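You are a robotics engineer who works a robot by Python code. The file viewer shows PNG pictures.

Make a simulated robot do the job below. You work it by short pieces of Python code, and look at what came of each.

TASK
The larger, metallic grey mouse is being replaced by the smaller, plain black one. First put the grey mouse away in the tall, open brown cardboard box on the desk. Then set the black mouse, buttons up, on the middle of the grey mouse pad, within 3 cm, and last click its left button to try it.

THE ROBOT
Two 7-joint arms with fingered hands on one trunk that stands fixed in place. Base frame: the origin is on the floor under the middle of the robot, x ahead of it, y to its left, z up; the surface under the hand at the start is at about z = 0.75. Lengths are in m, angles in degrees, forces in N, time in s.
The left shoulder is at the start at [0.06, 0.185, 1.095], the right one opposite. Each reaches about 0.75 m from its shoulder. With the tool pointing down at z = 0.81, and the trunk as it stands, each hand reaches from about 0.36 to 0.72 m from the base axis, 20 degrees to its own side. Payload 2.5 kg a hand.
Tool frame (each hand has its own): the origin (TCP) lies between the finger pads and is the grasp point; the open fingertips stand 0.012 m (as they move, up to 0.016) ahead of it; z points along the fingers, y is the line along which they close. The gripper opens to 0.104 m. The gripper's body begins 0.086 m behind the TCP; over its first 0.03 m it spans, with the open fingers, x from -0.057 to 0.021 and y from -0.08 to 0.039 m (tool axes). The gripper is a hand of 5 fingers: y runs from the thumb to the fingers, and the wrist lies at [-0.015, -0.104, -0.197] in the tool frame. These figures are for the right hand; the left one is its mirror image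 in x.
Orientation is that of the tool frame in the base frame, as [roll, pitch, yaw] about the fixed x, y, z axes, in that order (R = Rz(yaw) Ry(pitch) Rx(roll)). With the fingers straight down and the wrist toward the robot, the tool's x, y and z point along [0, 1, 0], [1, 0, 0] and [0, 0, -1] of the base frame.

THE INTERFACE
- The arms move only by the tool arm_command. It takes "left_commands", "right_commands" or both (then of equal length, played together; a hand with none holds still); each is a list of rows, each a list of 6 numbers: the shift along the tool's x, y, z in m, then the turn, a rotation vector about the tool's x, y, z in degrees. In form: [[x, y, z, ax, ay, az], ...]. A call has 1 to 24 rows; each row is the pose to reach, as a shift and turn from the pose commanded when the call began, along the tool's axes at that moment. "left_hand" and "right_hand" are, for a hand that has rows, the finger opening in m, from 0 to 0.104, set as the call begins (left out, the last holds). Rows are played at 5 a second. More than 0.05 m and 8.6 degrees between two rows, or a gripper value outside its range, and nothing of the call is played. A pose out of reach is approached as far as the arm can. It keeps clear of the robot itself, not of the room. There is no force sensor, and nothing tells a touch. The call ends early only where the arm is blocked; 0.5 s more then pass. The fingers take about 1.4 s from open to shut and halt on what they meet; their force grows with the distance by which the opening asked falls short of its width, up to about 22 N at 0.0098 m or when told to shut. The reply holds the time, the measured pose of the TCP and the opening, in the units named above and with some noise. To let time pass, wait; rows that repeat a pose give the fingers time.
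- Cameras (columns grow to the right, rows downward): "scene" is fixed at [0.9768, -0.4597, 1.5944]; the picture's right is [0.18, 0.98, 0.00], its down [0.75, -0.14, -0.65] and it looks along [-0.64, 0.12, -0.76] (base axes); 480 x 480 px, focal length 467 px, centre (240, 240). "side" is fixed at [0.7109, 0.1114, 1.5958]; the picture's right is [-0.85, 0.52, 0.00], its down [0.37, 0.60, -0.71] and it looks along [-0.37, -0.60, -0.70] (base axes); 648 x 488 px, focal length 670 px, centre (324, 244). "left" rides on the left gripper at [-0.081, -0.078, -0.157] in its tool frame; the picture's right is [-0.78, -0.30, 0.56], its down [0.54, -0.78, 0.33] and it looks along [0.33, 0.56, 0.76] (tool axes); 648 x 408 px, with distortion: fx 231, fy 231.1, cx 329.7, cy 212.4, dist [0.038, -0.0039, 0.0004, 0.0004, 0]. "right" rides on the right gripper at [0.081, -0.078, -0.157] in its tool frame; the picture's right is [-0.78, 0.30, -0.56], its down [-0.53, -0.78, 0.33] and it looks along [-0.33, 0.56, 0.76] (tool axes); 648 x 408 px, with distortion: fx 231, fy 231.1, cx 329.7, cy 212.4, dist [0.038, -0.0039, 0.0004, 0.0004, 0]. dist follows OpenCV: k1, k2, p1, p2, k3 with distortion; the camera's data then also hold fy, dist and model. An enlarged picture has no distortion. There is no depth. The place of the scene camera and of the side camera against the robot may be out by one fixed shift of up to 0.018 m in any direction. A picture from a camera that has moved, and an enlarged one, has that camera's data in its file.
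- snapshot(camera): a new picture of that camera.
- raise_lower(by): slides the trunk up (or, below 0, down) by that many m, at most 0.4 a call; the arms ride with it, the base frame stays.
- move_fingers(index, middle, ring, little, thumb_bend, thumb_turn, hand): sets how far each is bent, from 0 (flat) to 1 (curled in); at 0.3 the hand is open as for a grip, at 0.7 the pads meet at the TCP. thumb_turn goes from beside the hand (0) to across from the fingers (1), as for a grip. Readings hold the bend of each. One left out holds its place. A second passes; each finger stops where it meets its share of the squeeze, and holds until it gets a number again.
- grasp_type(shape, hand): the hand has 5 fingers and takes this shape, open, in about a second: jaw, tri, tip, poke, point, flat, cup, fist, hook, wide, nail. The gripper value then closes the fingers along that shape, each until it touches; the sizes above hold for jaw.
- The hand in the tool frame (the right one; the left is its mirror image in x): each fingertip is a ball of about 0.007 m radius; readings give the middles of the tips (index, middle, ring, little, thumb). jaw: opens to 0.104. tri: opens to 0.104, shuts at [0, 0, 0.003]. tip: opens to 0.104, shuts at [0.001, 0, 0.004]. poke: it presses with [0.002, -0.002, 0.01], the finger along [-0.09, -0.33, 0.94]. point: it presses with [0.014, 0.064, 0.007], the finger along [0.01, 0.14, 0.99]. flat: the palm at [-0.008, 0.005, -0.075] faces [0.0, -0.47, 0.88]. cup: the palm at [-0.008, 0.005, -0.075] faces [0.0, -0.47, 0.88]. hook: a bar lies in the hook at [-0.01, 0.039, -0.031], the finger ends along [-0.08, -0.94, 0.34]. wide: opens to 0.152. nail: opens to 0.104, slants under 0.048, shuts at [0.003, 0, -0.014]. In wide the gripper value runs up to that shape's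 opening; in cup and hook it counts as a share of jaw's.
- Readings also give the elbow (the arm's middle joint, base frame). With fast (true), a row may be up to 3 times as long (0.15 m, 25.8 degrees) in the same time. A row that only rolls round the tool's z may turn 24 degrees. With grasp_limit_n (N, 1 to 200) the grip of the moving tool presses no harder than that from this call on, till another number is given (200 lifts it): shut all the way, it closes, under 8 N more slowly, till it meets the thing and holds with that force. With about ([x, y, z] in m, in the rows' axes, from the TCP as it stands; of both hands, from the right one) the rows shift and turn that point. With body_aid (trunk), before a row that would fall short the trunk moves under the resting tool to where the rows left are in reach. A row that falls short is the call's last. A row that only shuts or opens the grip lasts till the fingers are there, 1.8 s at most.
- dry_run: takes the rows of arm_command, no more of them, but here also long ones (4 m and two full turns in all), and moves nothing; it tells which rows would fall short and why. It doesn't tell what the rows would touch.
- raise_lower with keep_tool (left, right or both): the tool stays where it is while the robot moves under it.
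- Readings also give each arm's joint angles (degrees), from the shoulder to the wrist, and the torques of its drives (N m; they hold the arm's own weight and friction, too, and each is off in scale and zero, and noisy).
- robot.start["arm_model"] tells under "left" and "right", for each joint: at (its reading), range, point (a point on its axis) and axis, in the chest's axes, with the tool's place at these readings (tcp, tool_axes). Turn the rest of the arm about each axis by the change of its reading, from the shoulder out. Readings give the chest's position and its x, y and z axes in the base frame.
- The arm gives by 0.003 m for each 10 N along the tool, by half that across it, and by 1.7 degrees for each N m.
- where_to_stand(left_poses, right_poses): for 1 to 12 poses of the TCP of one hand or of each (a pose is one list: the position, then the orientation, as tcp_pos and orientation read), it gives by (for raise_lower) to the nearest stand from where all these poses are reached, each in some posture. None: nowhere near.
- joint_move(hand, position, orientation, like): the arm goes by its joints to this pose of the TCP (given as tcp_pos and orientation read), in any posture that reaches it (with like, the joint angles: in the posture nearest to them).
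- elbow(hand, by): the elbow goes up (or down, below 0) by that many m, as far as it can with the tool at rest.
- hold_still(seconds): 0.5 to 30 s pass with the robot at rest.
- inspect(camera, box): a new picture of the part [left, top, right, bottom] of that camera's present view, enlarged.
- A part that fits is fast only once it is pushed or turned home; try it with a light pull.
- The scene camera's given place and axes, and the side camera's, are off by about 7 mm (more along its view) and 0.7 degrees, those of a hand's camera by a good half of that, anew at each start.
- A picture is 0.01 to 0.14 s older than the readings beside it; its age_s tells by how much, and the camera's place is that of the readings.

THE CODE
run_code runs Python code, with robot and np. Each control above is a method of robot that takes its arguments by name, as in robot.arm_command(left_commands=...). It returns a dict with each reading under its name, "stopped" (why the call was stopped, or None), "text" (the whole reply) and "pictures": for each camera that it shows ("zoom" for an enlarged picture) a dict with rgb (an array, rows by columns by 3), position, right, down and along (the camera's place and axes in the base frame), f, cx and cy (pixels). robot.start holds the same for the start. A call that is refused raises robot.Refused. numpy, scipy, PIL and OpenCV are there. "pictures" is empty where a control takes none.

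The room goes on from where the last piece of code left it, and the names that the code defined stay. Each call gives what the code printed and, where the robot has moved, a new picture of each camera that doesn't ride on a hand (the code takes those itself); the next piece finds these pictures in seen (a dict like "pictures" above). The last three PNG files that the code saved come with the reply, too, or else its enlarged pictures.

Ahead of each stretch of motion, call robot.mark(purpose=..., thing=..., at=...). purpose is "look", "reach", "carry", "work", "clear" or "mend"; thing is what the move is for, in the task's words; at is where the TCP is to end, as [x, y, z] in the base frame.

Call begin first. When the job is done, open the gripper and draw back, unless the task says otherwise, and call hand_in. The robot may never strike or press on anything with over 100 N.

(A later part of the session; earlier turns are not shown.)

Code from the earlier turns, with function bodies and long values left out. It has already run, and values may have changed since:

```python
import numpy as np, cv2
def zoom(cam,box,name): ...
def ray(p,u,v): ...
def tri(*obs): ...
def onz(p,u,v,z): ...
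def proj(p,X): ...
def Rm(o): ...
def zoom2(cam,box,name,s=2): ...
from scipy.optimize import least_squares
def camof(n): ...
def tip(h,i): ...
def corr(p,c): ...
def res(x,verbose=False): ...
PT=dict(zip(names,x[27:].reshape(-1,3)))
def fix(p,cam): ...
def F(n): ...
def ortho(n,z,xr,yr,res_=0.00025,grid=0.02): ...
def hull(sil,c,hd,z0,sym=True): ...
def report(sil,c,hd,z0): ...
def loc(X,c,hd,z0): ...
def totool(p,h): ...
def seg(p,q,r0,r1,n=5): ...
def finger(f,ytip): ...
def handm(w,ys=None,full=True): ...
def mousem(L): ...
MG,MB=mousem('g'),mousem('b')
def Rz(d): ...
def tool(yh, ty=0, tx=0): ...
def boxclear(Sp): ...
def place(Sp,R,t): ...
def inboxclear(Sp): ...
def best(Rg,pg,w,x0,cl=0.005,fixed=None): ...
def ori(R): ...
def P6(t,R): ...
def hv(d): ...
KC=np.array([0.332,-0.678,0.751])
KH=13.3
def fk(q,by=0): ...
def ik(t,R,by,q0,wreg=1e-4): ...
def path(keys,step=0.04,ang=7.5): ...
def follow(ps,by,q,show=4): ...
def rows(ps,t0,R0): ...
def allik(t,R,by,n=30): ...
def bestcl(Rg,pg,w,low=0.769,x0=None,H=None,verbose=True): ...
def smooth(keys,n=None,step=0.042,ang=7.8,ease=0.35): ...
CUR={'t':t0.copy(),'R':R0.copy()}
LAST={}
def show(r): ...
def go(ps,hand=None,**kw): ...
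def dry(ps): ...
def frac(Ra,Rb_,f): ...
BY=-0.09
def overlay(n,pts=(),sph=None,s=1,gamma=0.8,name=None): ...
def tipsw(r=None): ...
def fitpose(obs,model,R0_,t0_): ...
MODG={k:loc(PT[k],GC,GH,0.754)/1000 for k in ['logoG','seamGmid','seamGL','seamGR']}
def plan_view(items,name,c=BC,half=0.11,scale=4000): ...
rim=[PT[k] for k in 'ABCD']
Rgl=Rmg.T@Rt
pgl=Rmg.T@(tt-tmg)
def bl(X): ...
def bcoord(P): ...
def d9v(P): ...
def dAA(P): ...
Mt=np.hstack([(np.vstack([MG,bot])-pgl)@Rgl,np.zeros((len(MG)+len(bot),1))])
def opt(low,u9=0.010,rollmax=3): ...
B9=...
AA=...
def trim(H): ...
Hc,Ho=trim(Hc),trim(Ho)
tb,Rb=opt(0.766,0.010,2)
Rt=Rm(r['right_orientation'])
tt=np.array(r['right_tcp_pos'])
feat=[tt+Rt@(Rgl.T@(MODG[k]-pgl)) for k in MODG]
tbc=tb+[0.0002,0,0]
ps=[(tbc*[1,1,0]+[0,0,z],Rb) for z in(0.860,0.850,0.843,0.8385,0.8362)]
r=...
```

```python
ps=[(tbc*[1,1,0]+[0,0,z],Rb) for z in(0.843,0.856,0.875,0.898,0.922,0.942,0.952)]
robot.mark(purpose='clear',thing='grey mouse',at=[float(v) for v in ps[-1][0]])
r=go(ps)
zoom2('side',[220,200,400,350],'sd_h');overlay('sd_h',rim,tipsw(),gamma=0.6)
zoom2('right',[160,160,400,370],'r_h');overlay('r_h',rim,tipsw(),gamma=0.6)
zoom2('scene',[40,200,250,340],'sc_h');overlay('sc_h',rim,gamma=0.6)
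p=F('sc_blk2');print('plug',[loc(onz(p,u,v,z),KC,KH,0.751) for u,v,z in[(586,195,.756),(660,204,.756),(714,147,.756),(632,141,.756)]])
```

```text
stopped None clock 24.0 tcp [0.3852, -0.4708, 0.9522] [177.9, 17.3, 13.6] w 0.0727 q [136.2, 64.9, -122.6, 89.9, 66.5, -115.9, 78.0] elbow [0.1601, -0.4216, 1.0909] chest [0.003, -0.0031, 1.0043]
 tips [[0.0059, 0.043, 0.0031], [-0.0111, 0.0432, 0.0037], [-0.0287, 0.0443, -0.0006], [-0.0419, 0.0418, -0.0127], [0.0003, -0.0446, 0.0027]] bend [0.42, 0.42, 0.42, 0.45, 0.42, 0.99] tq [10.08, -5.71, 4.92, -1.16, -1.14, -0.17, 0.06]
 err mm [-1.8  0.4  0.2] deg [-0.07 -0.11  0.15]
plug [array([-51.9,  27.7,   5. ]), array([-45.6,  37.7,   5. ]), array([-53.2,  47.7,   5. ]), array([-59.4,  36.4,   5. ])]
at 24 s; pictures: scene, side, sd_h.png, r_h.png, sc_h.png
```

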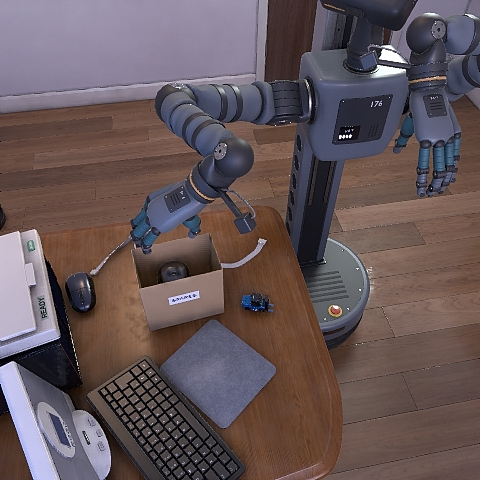

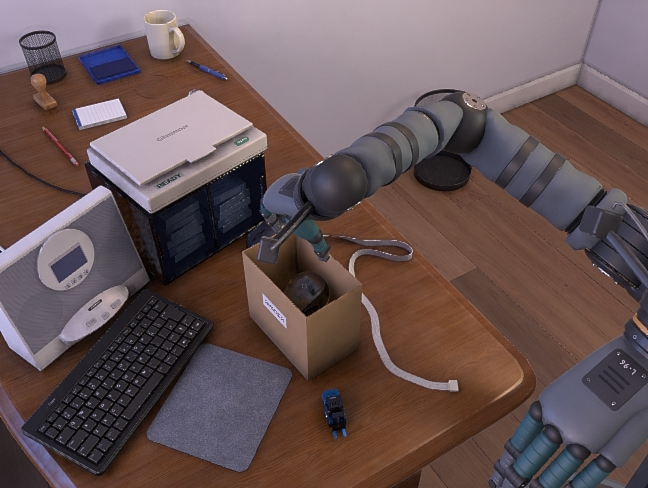

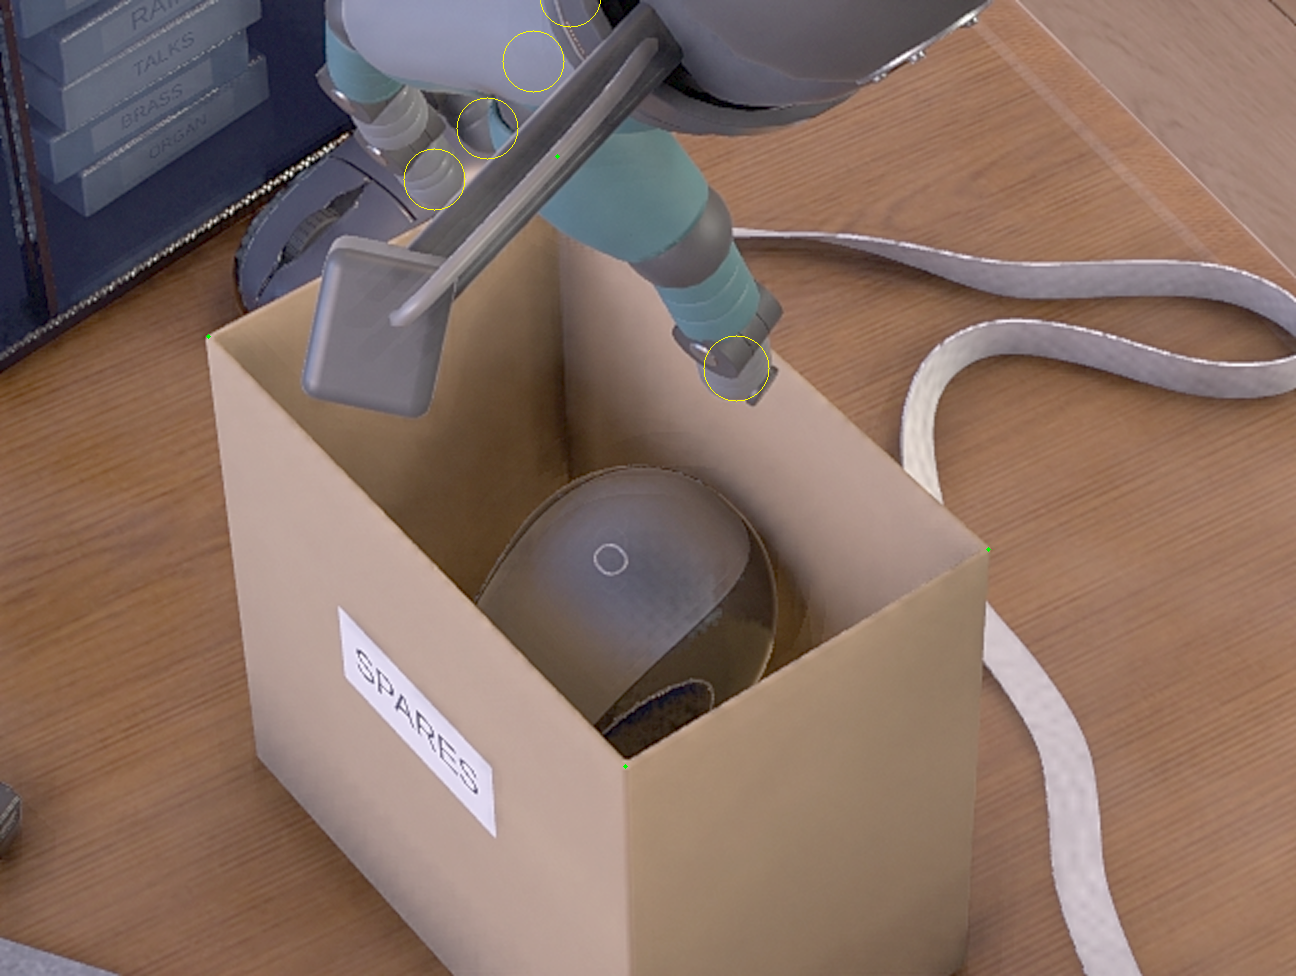

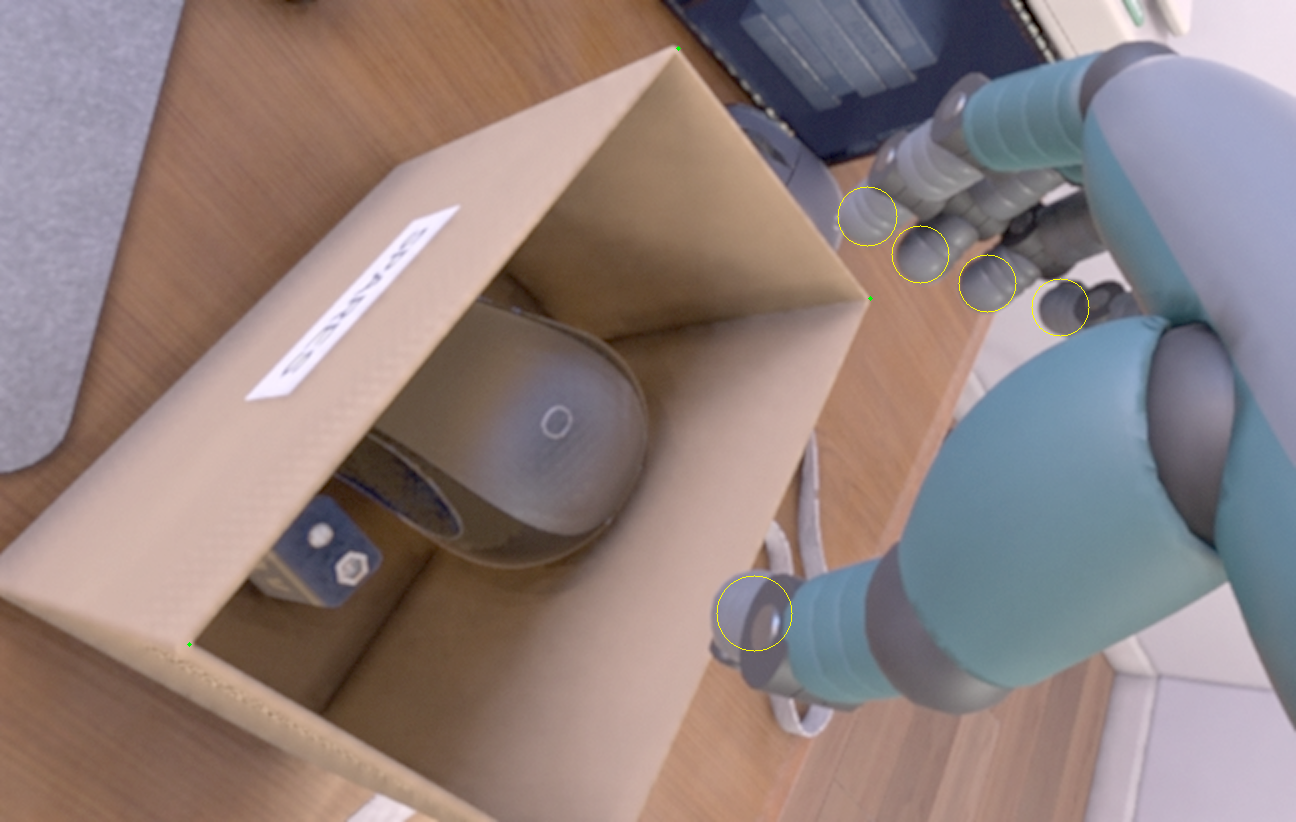

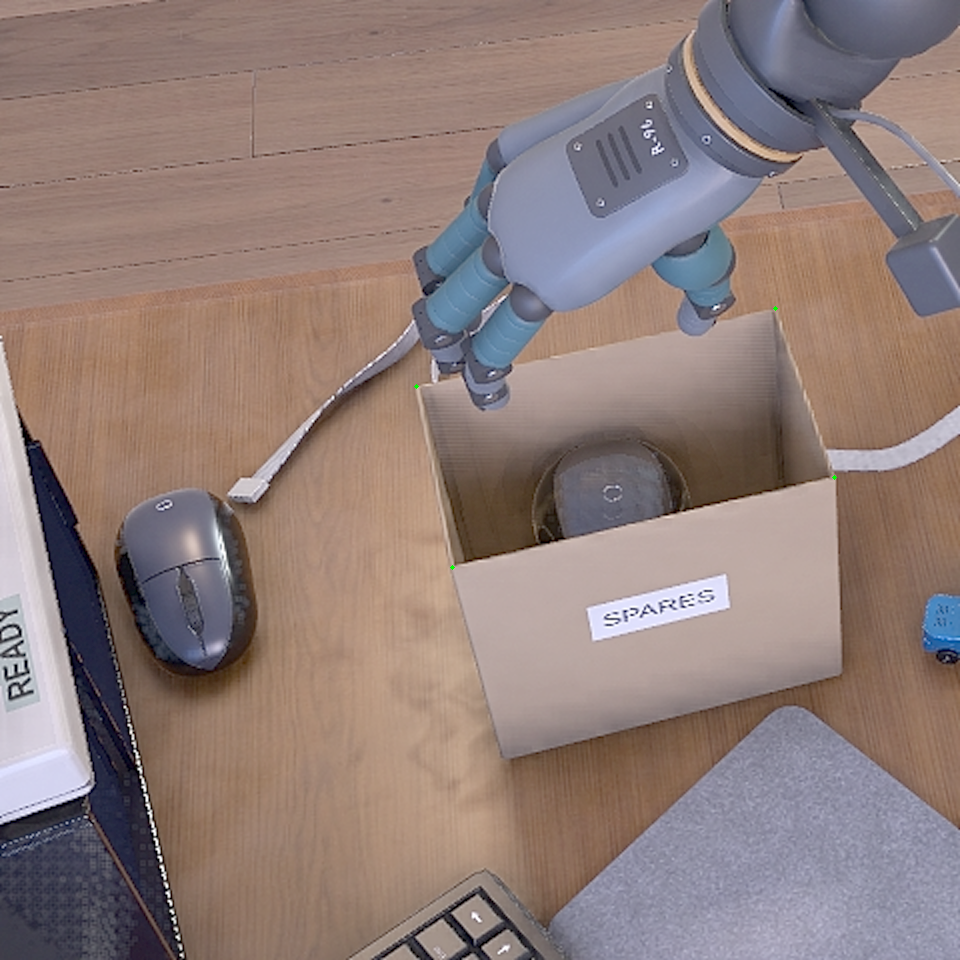

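```python
RK=Rz(KH)
def KW(a,l,h): return KC+RK@np.array([a,l,h])/1000
def sdbox(q,lo,hi):
    lo=np.array(lo)/1000;hi=np.array(hi)/1000;e=np.abs(q-(lo+hi)/2)-(hi-lo)/2
    return np.linalg.norm(np.maximum(e,0),axis=1)+np.minimum(e.max(1),0)
def cabclear(P):
    q=(P[:,:3]-KC)@RK
    return np.minimum.reduce([sdbox(q,[-39,-230,0],[205,-41,165]),sdbox(q,[-31,-45,48],[-19,-36.5,118]),sdbox(q,[-38,-230,165],[205,-34,215])])-P[:,3]
def mouseF(q,L='b'):
    # approx signed distance of points (mouse frame) to the surface
    from scipy.spatial import ConvexHull
    key='hull'+L
    if key not in globals(): globals()[key]=ConvexHull(MB if L=='b' else MG).equations
    E=globals()[key];return (q@E[:,:3].T+E[:,3]).max(1)
W_=0.080
Hd=trim(handm(W_));TIPS=np.array([[.006,.047,.0035],[-.011,.047,.0037],[-.028,.047,0],[-.043,.047,-.0145],[0,-.0475,.0027]])
Rd=tool(KH-90+4,-27,-11)
# middle fingertip over the right shoulder of the shell
td=KW(-16,-18.5,40)-Rd@TIPS[1]
T=(TIPS@Rd.T+td-KC)@RK;print('tips',T*1000,'dist to shell',(mouseF(T)-0.007)*1000)
H=place(Hd,Rd,td);print('cab',cabclear(H).min(),'box',boxclear(H)[0].min())
mv=RK@np.array([0.027,0.033,0])
H=place(Hd,Rd,td+mv);print('after drag cab',cabclear(H).min(),'box',boxclear(H)[0].min())
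Rk=tool(KH-90+5,-28,-5);tk=KW(-15,0,18)+mv
T=(TIPS@Rk.T+tk-mv-KC)@RK;print('grasp tips',T*1000,(mouseF(T)-0.007)*1000)
H=place(Hd,Rk,tk);print('grasp cab',cabclear(H).min(),'box',boxclear(H)[0].min())
tdh=td+[0,0,0.02]
keys=[(CUR['t'],CUR['R']),(np.array([0.335,-0.56,0.955]),frac(Rb,Rd,0.5)),(td+RK@[-0.004,0.018,0]+[0,0,0.095],frac(Rb,Rd,0.9)),(tdh,Rd)]
ps=smooth(keys,step=0.036)
print([(round(float(boxclear(place(Hd,R,t))[0].min()),3),round(float(cabclear(place(Hd,R,t)).min()),3)) for t,R in ps])
dry(ps+[(td,Rd),(td+mv,Rd),(tk,Rk),(tk+[0,0,0.18],Rk)])
q=follow(ps,BY,np.array(LAST['r']['right_joint angles']),3)
```

```text
tips [[ -1.0855 -15.9468  47.751 ]
 [-16.     -18.5     40.    ]
 [-32.727  -20.5153  35.6601]
 [-52.7077 -20.7439  41.6576]
 [-13.2249  75.81    27.7453]] dist to shell [ 6.5527  0.205  -0.3016 13.8711 41.6097]
cab 0.002179969229642604 box 0.0631262321568359
after drag cab 0.03500829128077795 box 0.02828244138025046
grasp tips [[ -4.0028 -46.0618  21.8239]
 [-18.8003 -48.0701  13.6973]
 [-35.4479 -49.939    9.0011]
 [-55.4669 -51.1865  14.7399]
 [-17.8433  47.0427  11.4852]] [11.4894 12.4622 15.6139 24.0351 11.2997]
grasp cab 0.002660064925511468 box 0.04116707639461953
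rows 10 max step 0.039 7.0
[(0.042, 0.142), (0.04, 0.124), (0.04, 0.103), (0.044, 0.081), (0.043, 0.056), (0.05, 0.033), (0.063, 0.017), (0.068, 0.013), (0.07, 0.005), (0.069, 0.002)]
every row is in reach
right fingertips at the last pose, as now bent (base frame): [[0.355, -0.681, 0.953], [0.341, -0.686, 0.945], [0.326, -0.693, 0.94], [0.308, -0.696, 0.944], [0.322, -0.6, 0.943]]
0 [ 0.3743 -0.4906  0.9535] [ 142.   71. -126.   93.   64. -113.   76.] err 0.000 elbow [ 0.134  -0.435   1.0793]
3 [ 0.3331 -0.5641  0.9547] [ 153.   98. -116.  102.   47. -106.   61.] err 0.000 elbow [ 0.0594 -0.4554  0.9826]
6 [ 0.3062 -0.6348  0.886 ] [ 155.  122. -110.   99.   43.  -81.   45.] err 0.000 elbow [ 0.0118 -0.4238  0.8851]
9 [ 0.3142 -0.6517  0.8102] [ 157.  132. -117.   94.   41.  -64.   41.] err 0.000 elbow [ 0.0033 -0.3991  0.8478]
at 24 s; pictures: scene, side
```

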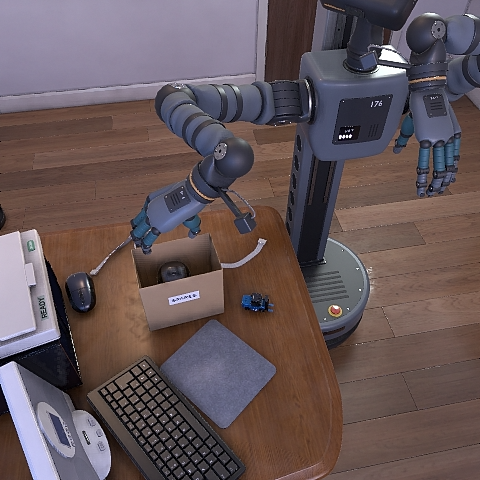

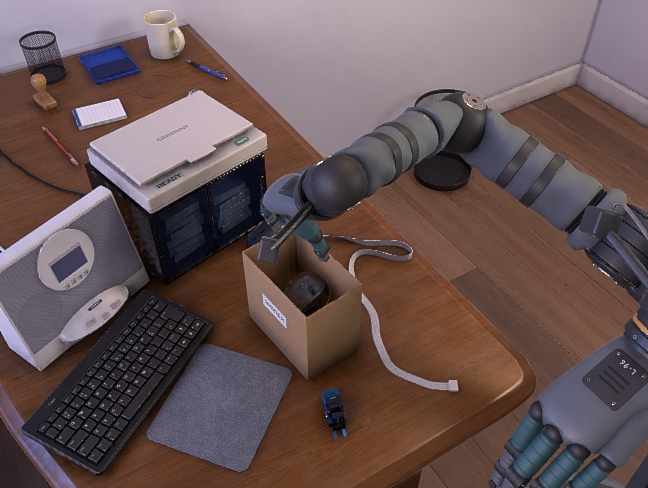

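```python
Rd=tool(KH-90+4,-25,-16)
td=KW(-15,-15.5,41)-Rd@TIPS[1]
T=(TIPS@Rd.T+td-KC)@RK;print('tips',T*1000,'dist to shell',(mouseF(T)-0.007)*1000)
H=place(Hd,Rd,td);c=cabclear(H);print('cab',c.min(),Hd[c.argmin()],'box',boxclear(H)[0].min(), 'ymax',(Hd[:,1]+Hd[:,3]).max())
mv=RK@np.array([0.028,0.040,0])
H=place(Hd,Rd,td+mv);print('after drag cab',cabclear(H).min(),'box',boxclear(H)[0].min())
Rk=tool(KH-90+5,-28,-5);tk=KW(-17,0,18)+mv
H=place(Hd,Rk,tk);print('grasp cab',cabclear(H).min(),'box',boxclear(H)[0].min())
tdh=td+[0,0,0.016]
keys=[(CUR['t'],CUR['R']),(np.array([0.335,-0.555,0.955]),frac(Rb,Rd,0.5)),(td+RK@[-0.004,0.022,0]+[0,0,0.095],frac(Rb,Rd,0.9)),(tdh,Rd)]
ps=smooth(keys,step=0.034)
print([(round(float(boxclear(place(Hd,R,t))[0].min()),3),round(float(cabclear(place(Hd,R,t)).min()),3)) for t,R in ps])
PC=np.array([0.5575,-0.4145,0.754])
for hd in(-48,-40):
    Rp=tool(hd-90+5,-28,-5);tp=PC+hv(hd)*-0.016+[0,0,0.018]
    dry(ps+[(td,Rd),(td+mv,Rd),(tk,Rk),(tk+[0,0,0.17],Rk),(np.array([0.45,-0.49,0.96]),frac(Rk,Rp,0.5)),(tp+[0,0,0.07],Rp),(tp,Rp)])
# where the cable lies
p=F('sc_cab');print([loc(onz(p,u,v,0.756),KC,KH,0.751) for u,v in[(500,262),(560,200),(640,135),(750,25),(780,60),(690,140)]])
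```

```text
tips [[  0.1438 -12.4058  48.0804]
 [-15.     -15.5     41.    ]
 [-31.8559 -17.7373  37.3172]
 [-51.6612 -17.2427  43.8559]
 [-11.9199  77.3114  20.2922]] dist to shell [ 6.1839 -0.1097 -0.1015 14.0291 42.0577]
cab 0.007168873258218186 [-0.0118  0.0559 -0.0093  0.008 ] box 0.05038430741401681 ymax 0.06924715814493916
after drag cab 0.04642919675241782 box 0.023558829419778646
grasp cab 0.009178601819462772 box 0.04246728130309661
rows 11 max step 0.034 6.5
[(0.043, 0.144), (0.039, 0.128), (0.038, 0.11), (0.042, 0.091), (0.042, 0.07), (0.043, 0.049), (0.055, 0.033), (0.062, 0.023), (0.066, 0.016), (0.068, 0.01), (0.06, 0.007)]
every row is in reach
right fingertips at the last pose, as now bent (base frame): [[0.522, -0.439, 0.775], [0.511, -0.429, 0.767], [0.497, -0.419, 0.763], [0.486, -0.405, 0.767], [0.577, -0.371, 0.765]]
every row is in reach
right fingertips at the last pose, as now bent (base frame): [[0.526, -0.443, 0.775], [0.513, -0.435, 0.767], [0.498, -0.427, 0.763], [0.485, -0.415, 0.767], [0.571, -0.368, 0.765]]
[array([-61.5,  51. ,   5. ]), array([-86.5,  84.7,   5. ]), array([-110.6,  129. ,    5. ]), array([-159.3,  197.7,    5. ]), array([-130.6,  204.2,    5. ]), array([-98. , 149.9,   5. ])]
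at 24 s; pictures: scene, side
```

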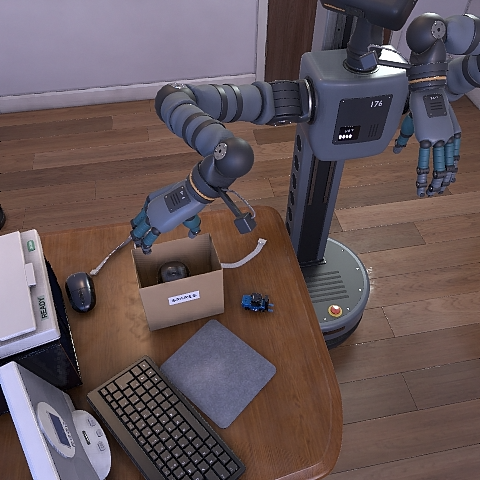

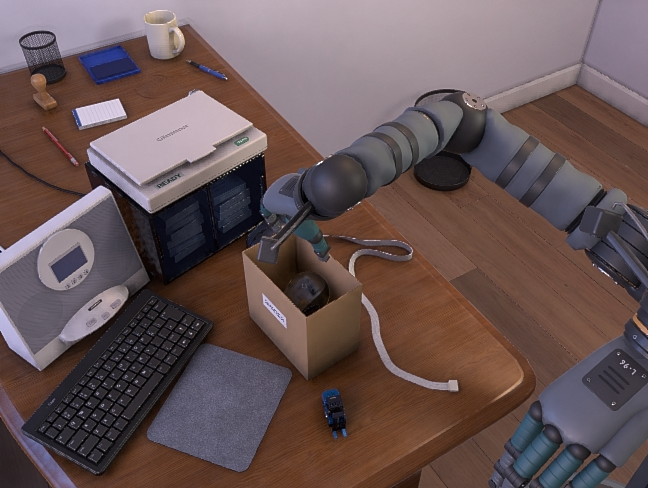

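```python
robot.mark(purpose='reach',thing='black mouse',at=[float(v) for v in td])
ps=smooth(keys,n=13,ease=0.6)
r=go(ps,hand=W_)
T=(tipsw()[:,:3]-KC)@RK;print('tips',T*1000,'dist to shell',(mouseF(T)-0.007)*1000)
KF=[PT[k] for k in['logoB','seamBmid','seamBR','frontB']]
zoom2('scene',[30,215,150,335],'sc_k');overlay('sc_k',KF,tipsw(),gamma=0.6)
zoom2('right',[230,120,470,350],'r_k');overlay('r_k',KF+list(place(np.hstack([MB,np.zeros((len(MB),1))]),RK,KC)[::3,:3]),tipsw(),gamma=0.6)
```

```text
rows 13 max step 0.035 6.0
stopped None clock 27.0 tcp [0.3123, -0.6483, 0.8037] [162.0, -23.9, 24.5] w 0.0793 q [145.3, 132.0, -118.7, 98.6, 37.0, -54.8, 51.2] elbow [-0.0261, -0.3977, 0.8635] chest [0.0013, -0.0025, 1.0067]
 tips [[0.0062, 0.0475, 0.0029], [-0.011, 0.047, 0.0039], [-0.0285, 0.0467, -0.0007], [-0.0433, 0.0486, -0.0149], [0.0002, -0.0472, 0.0033]] bend [0.39, 0.39, 0.39, 0.39, 0.4, 0.99] tq [2.39, -8.83, 5.55, 1.37, -0.58, 0.84, 0.01]
 err mm [-2.6  0.5  1. ] deg [-0.4  -0.11 -0.3 ]
tips [[ -2.5675 -11.5956  66.11  ]
 [-17.5861 -14.3996  58.1308]
 [-35.3142 -16.1699  54.9558]
 [-54.6894 -17.3752  61.8435]
 [-13.6369  77.9003  36.5767]] dist to shell [23.507  16.5434 16.6455 30.1496 45.8756]
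at 27 s; pictures: scene, side, sc_k.png, r_k.png
```

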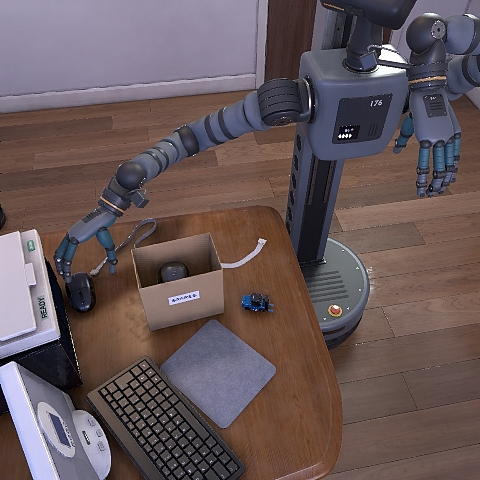

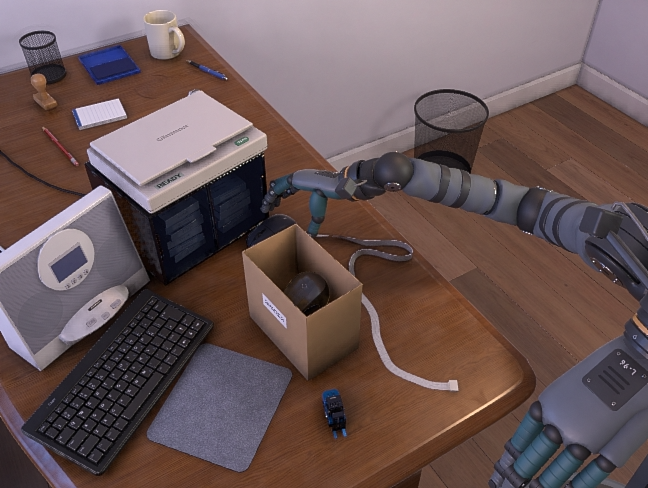

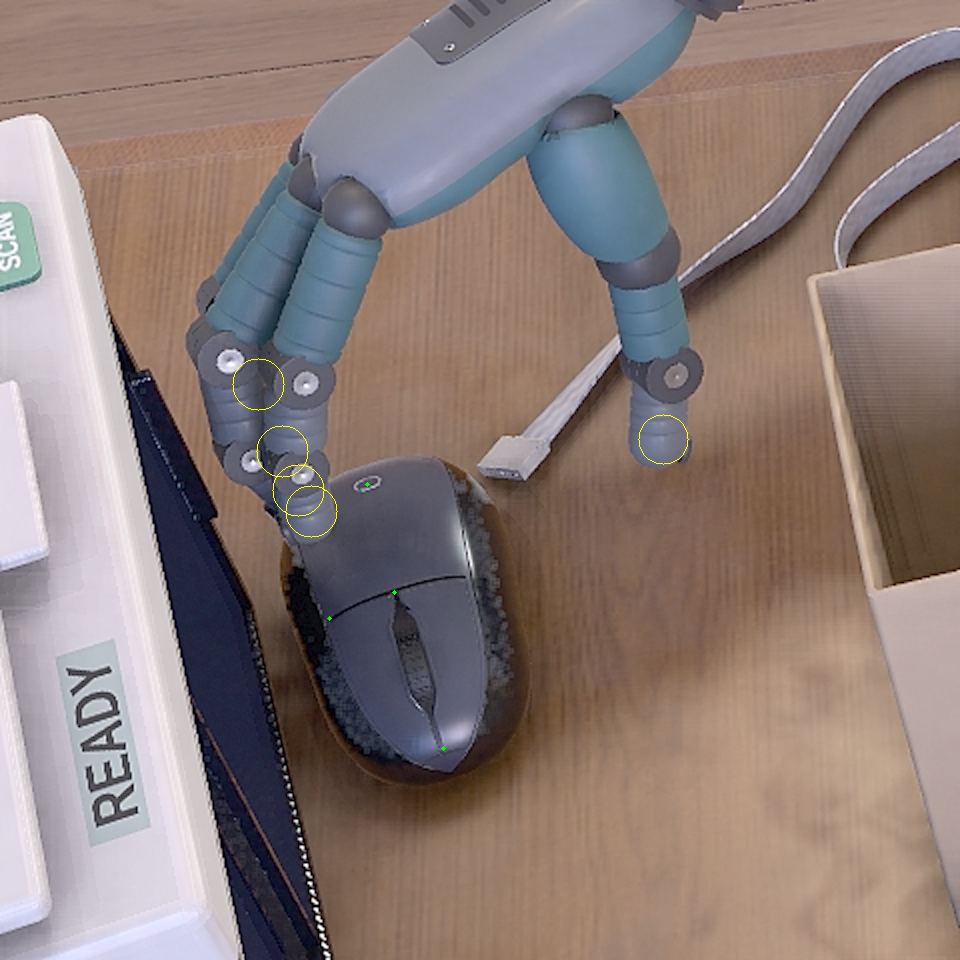

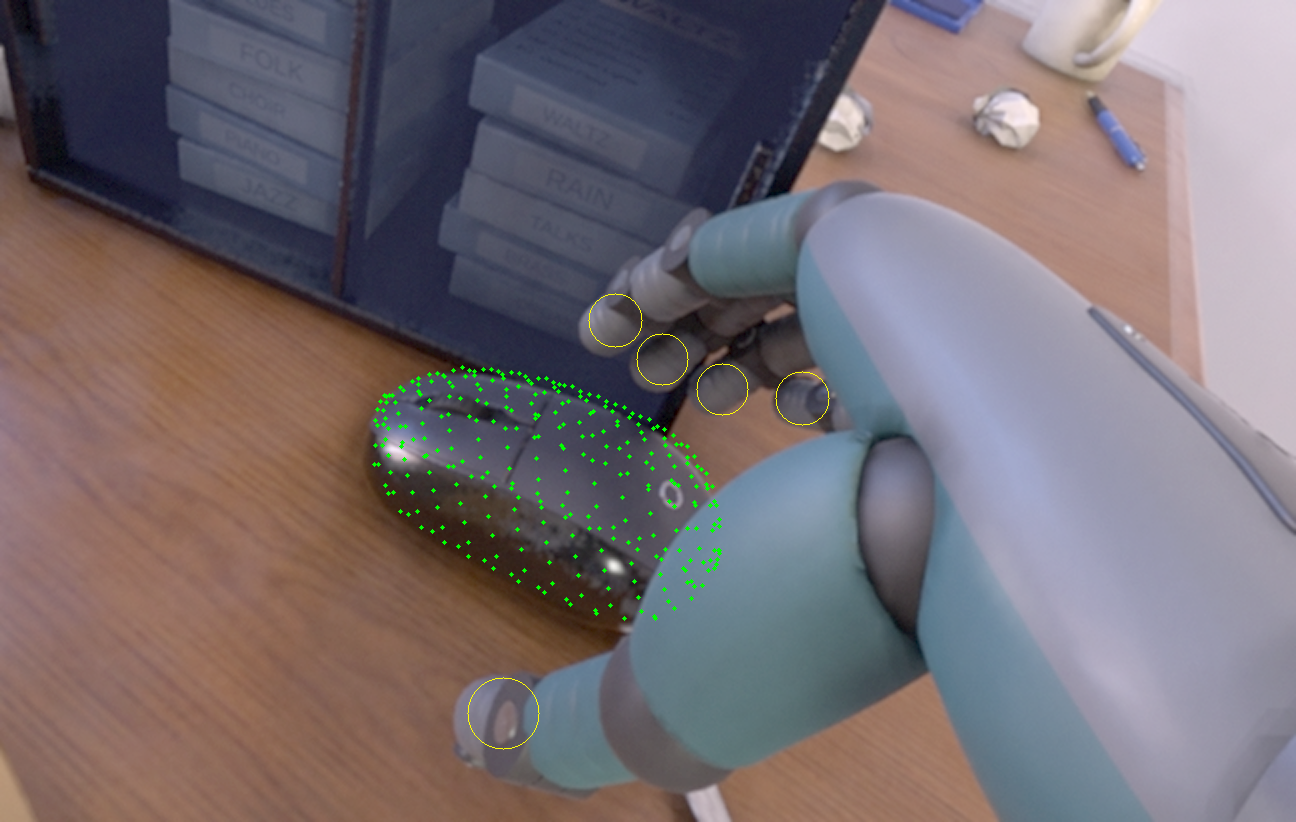

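```python
tc=td+[0.0012,-0.0012,-0.0018]
robot.mark(purpose='work',thing='black mouse',at=[float(v) for v in tc+mv])
ps=[(tc+[0,0,dz],Rd) for dz in(0.010,0.004,0.001,0)]+[(tc+mv*f,Rd) for f in(0.04,0.14,0.3,0.5,0.7,0.87,0.97,1.0)]
r=go(ps)
T=(tipsw()[:,:3]-KC-mv)@RK;print('tips',T*1000,'dist to shell',(mouseF(T)-0.007)*1000)
zoom2('scene',[40,235,150,345],'sc_k');overlay('sc_k',[k+mv for k in KF],tipsw(),gamma=0.6)
zoom2('right',[230,170,420,330],'r_k');overlay('r_k',[k+mv for k in KF],tipsw(),gamma=0.6)
```

```text
stopped None clock 29.9 tcp [0.3337, -0.6054, 0.7857] [162.0, -23.9, 24.4] w 0.08 q [144.3, 133.6, -125.9, 107.6, 27.8, -56.8, 63.7] elbow [-0.0306, -0.3904, 0.8572] chest [0.0021, -0.0025, 1.0054]
 tips [[0.0062, 0.0475, 0.0029], [-0.0114, 0.0474, 0.004], [-0.0285, 0.0467, -0.0007], [-0.0433, 0.0486, -0.0149], [0.0002, -0.0472, 0.0033]] bend [0.39, 0.39, 0.39, 0.39, 0.4, 0.99] tq [1.06, -8.69, 5.22, 1.18, -0.36, 0.69, -0.08]
 err mm [-0.4 -0.8  0.8] deg [-0.4  -0.11 -0.4 ]
tips [[  0.0491 -14.7862  48.11  ]
 [-15.2655 -18.0403  39.9948]
 [-32.7056 -19.3034  36.9558]
 [-52.0829 -20.4749  43.8435]
 [-10.8641  74.7288  18.5767]] dist to shell [ 6.7124 -0.0395  0.371  15.1329 39.372 ]
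at 30 s; pictures: scene, side, sc_k.png, r_k.png
```

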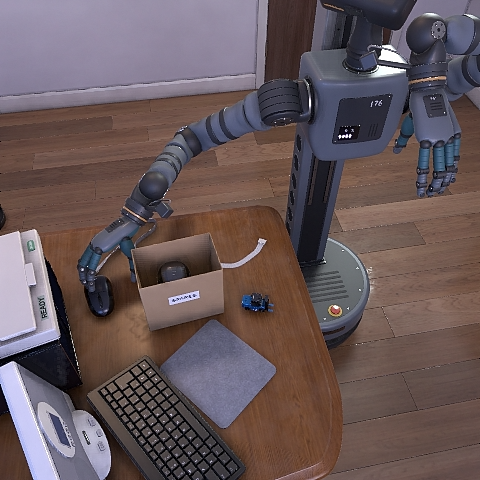

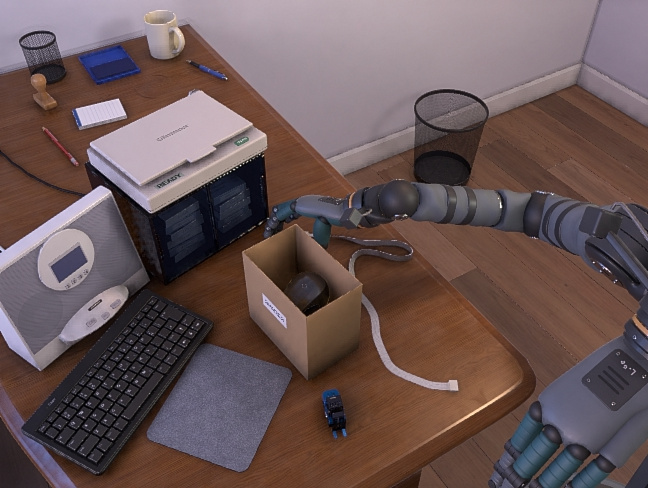

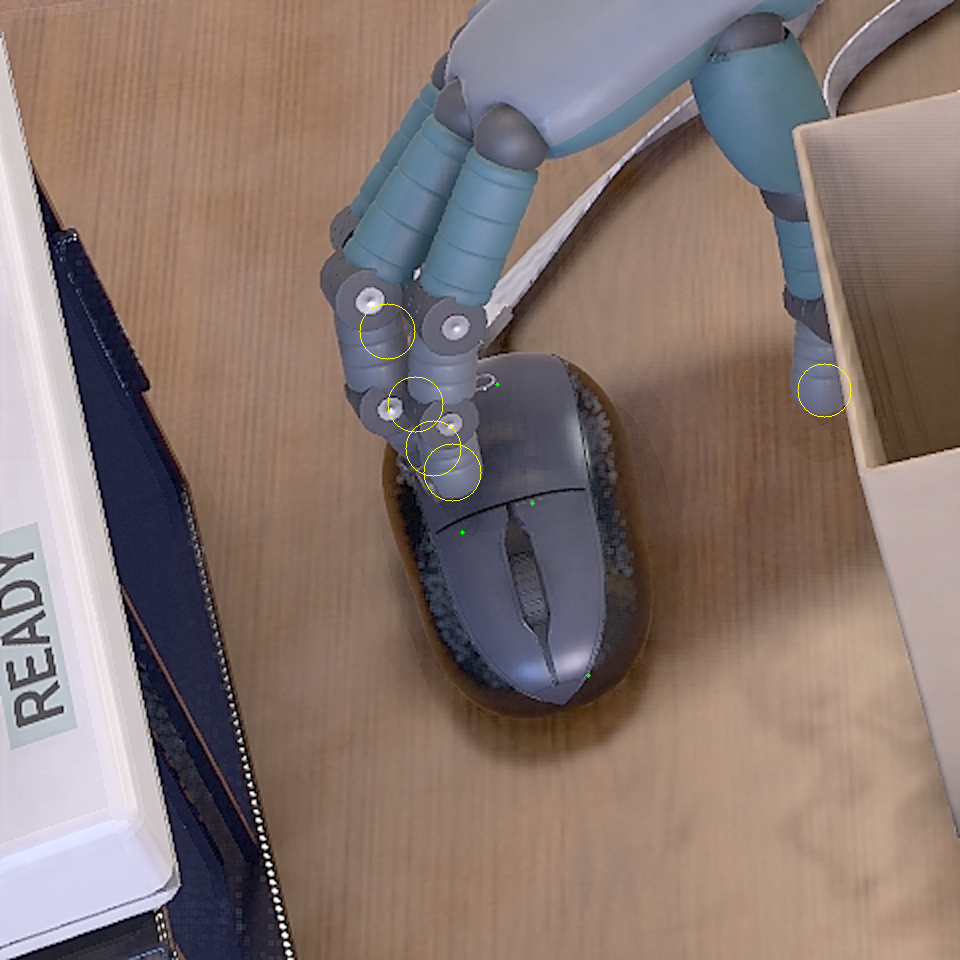

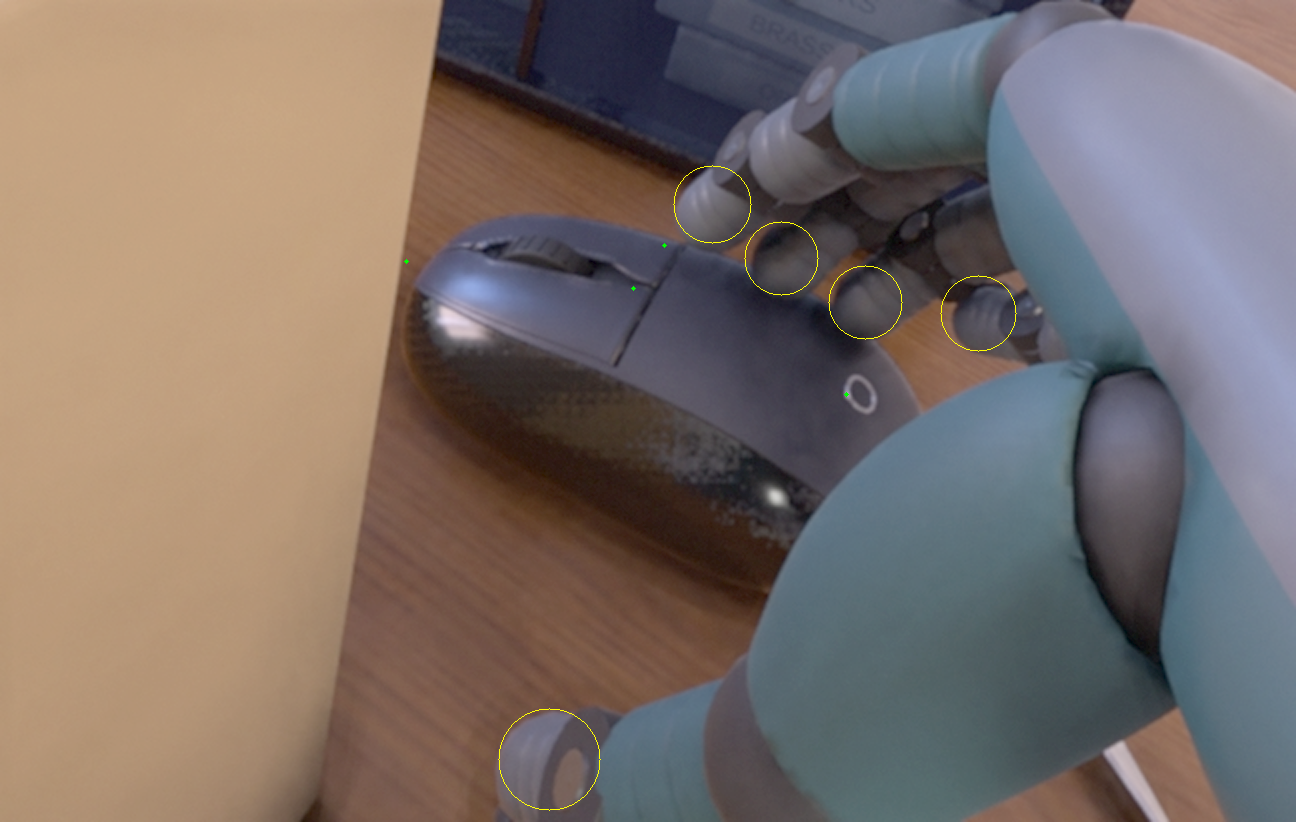

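```python
MODB={k:loc(PT[k],KC,KH,0.751)/1000 for k in['logoB','seamBmid','seamBR','frontB']};MODB['seamBL']=np.array([0.0063,0.0182,0.0313])
def fitplanar(obs,model,c0,h0):
    def f(x):
        r=[]
        for n,k,u,v,w in obs:
            p=F(n);X=Rz(h0+x[2])@model[k]+c0+[x[0],x[1],0];d=(X-p['position'])@p['along'];r+=list(w*(proj(p,X)-[u,v])/p['f']*d*1000)
        return np.array(r)
    s=least_squares(f,np.zeros(3),x_scale=[.001,.001,1]);print(s.x,np.round(s.fun,1));return c0+[s.x[0],s.x[1],0],h0+s.x[2]
K2,H2=fitplanar([('sc_k','seamBmid',512,503,1),('sc_k','seamBR',437,533,1),('sc_k','seamBL',585,489,1),('sc_k','frontB',556,684,1),('r_k','logoB',860,394,.5),('r_k','seamBmid',656,288,.5),('r_k','seamBL',616,366,.5)],MODB,KC+mv,KH)
print(K2,H2,loc(K2,KC,KH,0.751))
R2=Rz(H2)
Rk=tool(H2-90+5,-28,-5);tk=K2+R2@[-0.016,0.0035,0.0175]
H=place(Hd,Rk,tk);print('grasp cab',cabclear(H).min(),'box',boxclear(H)[0].min())
print(((TIPS@Rk.T+tk-K2)@R2)*1000)
tn=CUR['t']
keys=[(tn,Rd),(tn+R2@[-0.001,-0.010,0.0025],frac(Rd,Rk,0.25)),(tk+R2@[0,0.003,0.016],frac(Rd,Rk,0.7)),(tk,Rk)]
ps=smooth(keys,n=9,ease=0.5)
for t,R in ps:
    T=(TIPS@R.T+t-K2)@R2;H=place(Hd,R,t);print(np.round((mouseF(T)-0.007)*1000,1),'h',np.round(T[:,2]*1000),'cab %.3f box %.3f'%(cabclear(H).min(),boxclear(H)[0].min()))
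dry(ps)
```

```text
[-0.0008 -0.005  -3.0516] [-0.7  0.3  0.4 -0.7  0.5  0.3 -0.  -1.1 -0.2 -0.6 -0.3 -1.2 -0.4 -0.9]
[ 0.3493 -0.6376  0.751 ] 10.248357929246941 [26.1 35.3  0. ]
grasp cab 0.009039997792787394 box 0.038881763005721465
[[ -5.0028 -42.5618  21.3239]
 [-19.8003 -44.5701  13.1973]
 [-36.4479 -46.439    8.5011]
 [-56.4669 -47.6865  14.2399]
 [-18.8433  50.5427  10.9852]]
rows 9 max step 0.007 1.6
[ 5.1 -1.5 -1.9 11.5 42. ] h [47. 40. 36. 42. 20.] cab 0.042 box 0.024
[ 6.2  0.3  0.1 13.1 38.4] h [47. 40. 36. 42. 22.] cab 0.038 box 0.026
[ 7.4  2.2  2.4 15.1 33.8] h [46. 39. 35. 41. 24.] cab 0.032 box 0.029
[ 9.2  5.3  6.3 18.4 27.9] h [45. 37. 33. 39. 24.] cab 0.025 box 0.034
[11.5  8.8 10.8 22.2 22.1] h [42. 35. 30. 37. 24.] cab 0.019 box 0.039
[12.8 10.8 12.9 24.1 18.7] h [40. 32. 28. 34. 24.] cab 0.014 box 0.042
[11.2 10.1 12.8 23.2 16.5] h [34. 26. 22. 28. 21.] cab 0.011 box 0.044
[ 9.1  9.1 12.6 21.9 15.2] h [27. 19. 14. 20. 16.] cab 0.010 box 0.042
[ 7.9  8.9 12.4 21.3 14.8] h [21. 13.  9. 14. 11.] cab 0.009 box 0.039
every row is in reach
right fingertips at the last pose, as now bent (base frame): [[0.351, -0.68, 0.773], [0.337, -0.686, 0.765], [0.321, -0.69, 0.76], [0.301, -0.695, 0.766], [0.321, -0.592, 0.762]]
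at 30 s; pictures: scene, side
```

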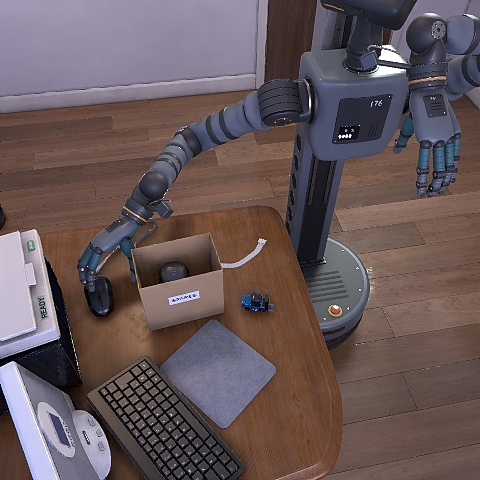

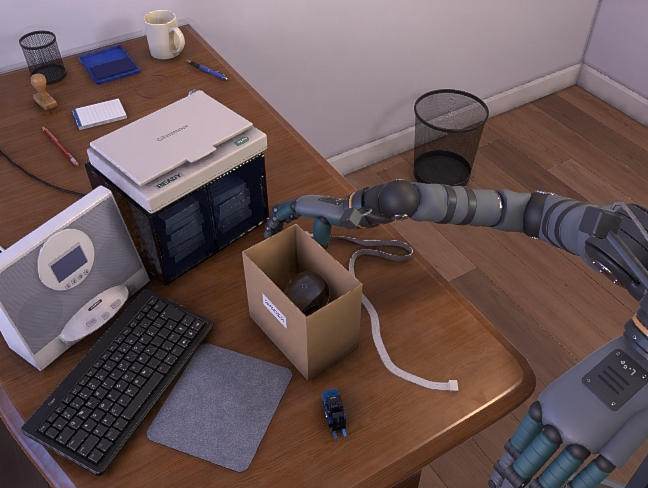

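```python
tk=K2+R2@[-0.016,0.003,0.018]
robot.mark(purpose='reach',thing='black mouse',at=[float(v) for v in tk])
keys=[(tn+[0,0,0.0045],Rd),(tn+R2@[-0.001,-0.012,0.0055],frac(Rd,Rk,0.25)),(tk+R2@[0,0.003,0.017],frac(Rd,Rk,0.7)),(tk,Rk)]
ps=[keys[0]]+smooth(keys,n=7,ease=0.6)
r=go(ps)
T=(tipsw()[:,:3]-K2)@R2;print('tips',T*1000,(mouseF(T)-0.007)*1000)
KF2=[K2+R2@MODB[k] for k in MODB]
zoom2('scene',[40,235,150,345],'sc_k');overlay('sc_k',KF2,tipsw(),gamma=0.6)
```

```text
rows 7 max step 0.008 2.1
stopped None clock 31.9 tcp [0.3335, -0.638, 0.7707] [174.2, -28.0, 18.0] w 0.0795 q [146.1, 126.5, -124.6, 91.4, 45.0, -56.3, 57.0] elbow [-0.0147, -0.4113, 0.8761] chest [0.0023, -0.0028, 1.0049]
 tips [[0.0062, 0.0475, 0.0029], [-0.011, 0.047, 0.0037], [-0.0285, 0.0467, -0.0007], [-0.0433, 0.0486, -0.0149], [0.0002, -0.0479, 0.0032]] bend [0.39, 0.39, 0.39, 0.39, 0.4, 0.98] tq [2.58, -9.36, 5.8, 1.16, -0.39, 0.79, -0.07]
 err mm [ 0.5 -0.5  1.7] deg [-0.08 -0.15  0.03]
tips [[ -4.6268 -44.0751  24.3016]
 [-19.3372 -45.6571  15.4793]
 [-36.77   -47.2802  11.1019]
 [-56.3179 -50.4006  16.7969]
 [-18.0501  49.854   12.7089]] [10.168  10.1699 13.3109 23.867  14.1814]
at 32 s; pictures: scene, side, sc_k.png
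```

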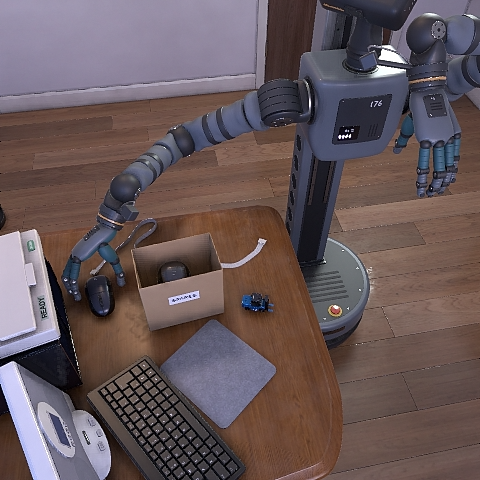

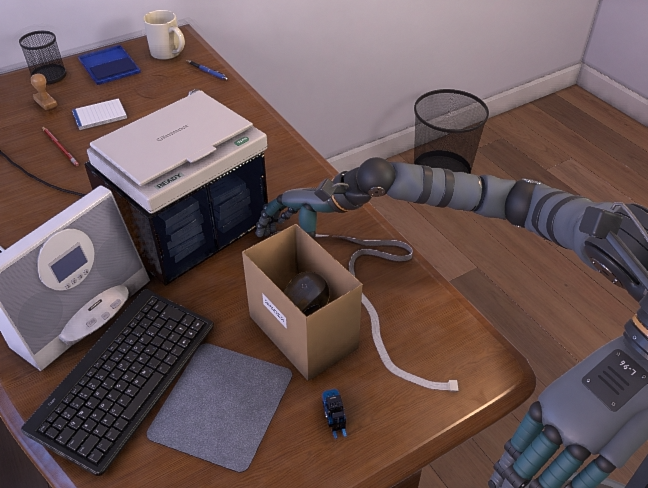

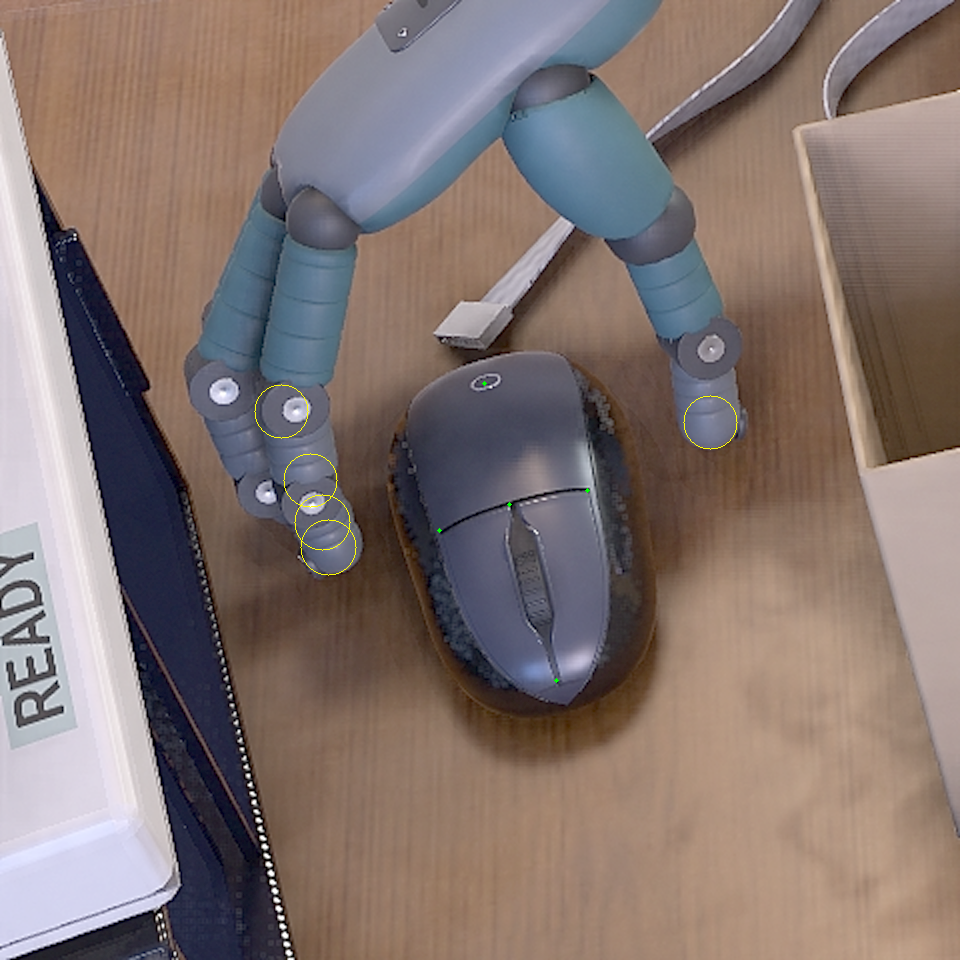

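```python
tk2=tk+R2@[0,-0.001,-0.0015]
r=go([(tk2,Rk)]*5,hand=0.040,grasp_limit_n=12)
T=(tipsw()[:,:3]-K2)@R2;print('tips',T*1000,(mouseF(T)-0.007)*1000)
tgrip=np.array(r['right_tcp_pos'])
zoom2('scene',[40,235,150,345],'sc_k');overlay('sc_k',KF2,tipsw(),gamma=0.6)
zoom2('right',[230,170,420,330],'r_k');overlay('r_k',KF2,tipsw(),gamma=0.6)
```

```text
stopped None clock 33.4 tcp [0.3329, -0.6378, 0.77] [173.9, -28.0, 18.1] w 0.0522 q [146.0, 126.5, -124.8, 91.1, 44.9, -55.8, 56.9] elbow [-0.0147, -0.4113, 0.8761] chest [0.0021, -0.0026, 1.005]
 tips [[0.006, 0.0336, 0.0036], [-0.0107, 0.0341, 0.0039], [-0.0274, 0.0301, -0.0002], [-0.0426, 0.0297, -0.0126], [0.0003, -0.0336, 0.003]] bend [0.49, 0.49, 0.53, 0.54, 0.5, 1.0] tq [1.41, -9.18, 4.63, 1.01, -0.11, 0.52, 0.0]
 err mm [-0.3  0.7  2.5] deg [-0.33 -0.23 -0.01]
tips [[ -6.26   -30.0245  21.8088]
 [-20.6807 -32.5472  13.7521]
 [-37.5888 -30.4241   9.1362]
 [-56.8326 -31.3462  12.8493]
 [-17.3388  35.9639  13.3545]] [-4.1037 -3.0224 -2.7066  8.3927  0.358 ]
at 33 s; pictures: scene, side, sc_k.png, r_k.png
```

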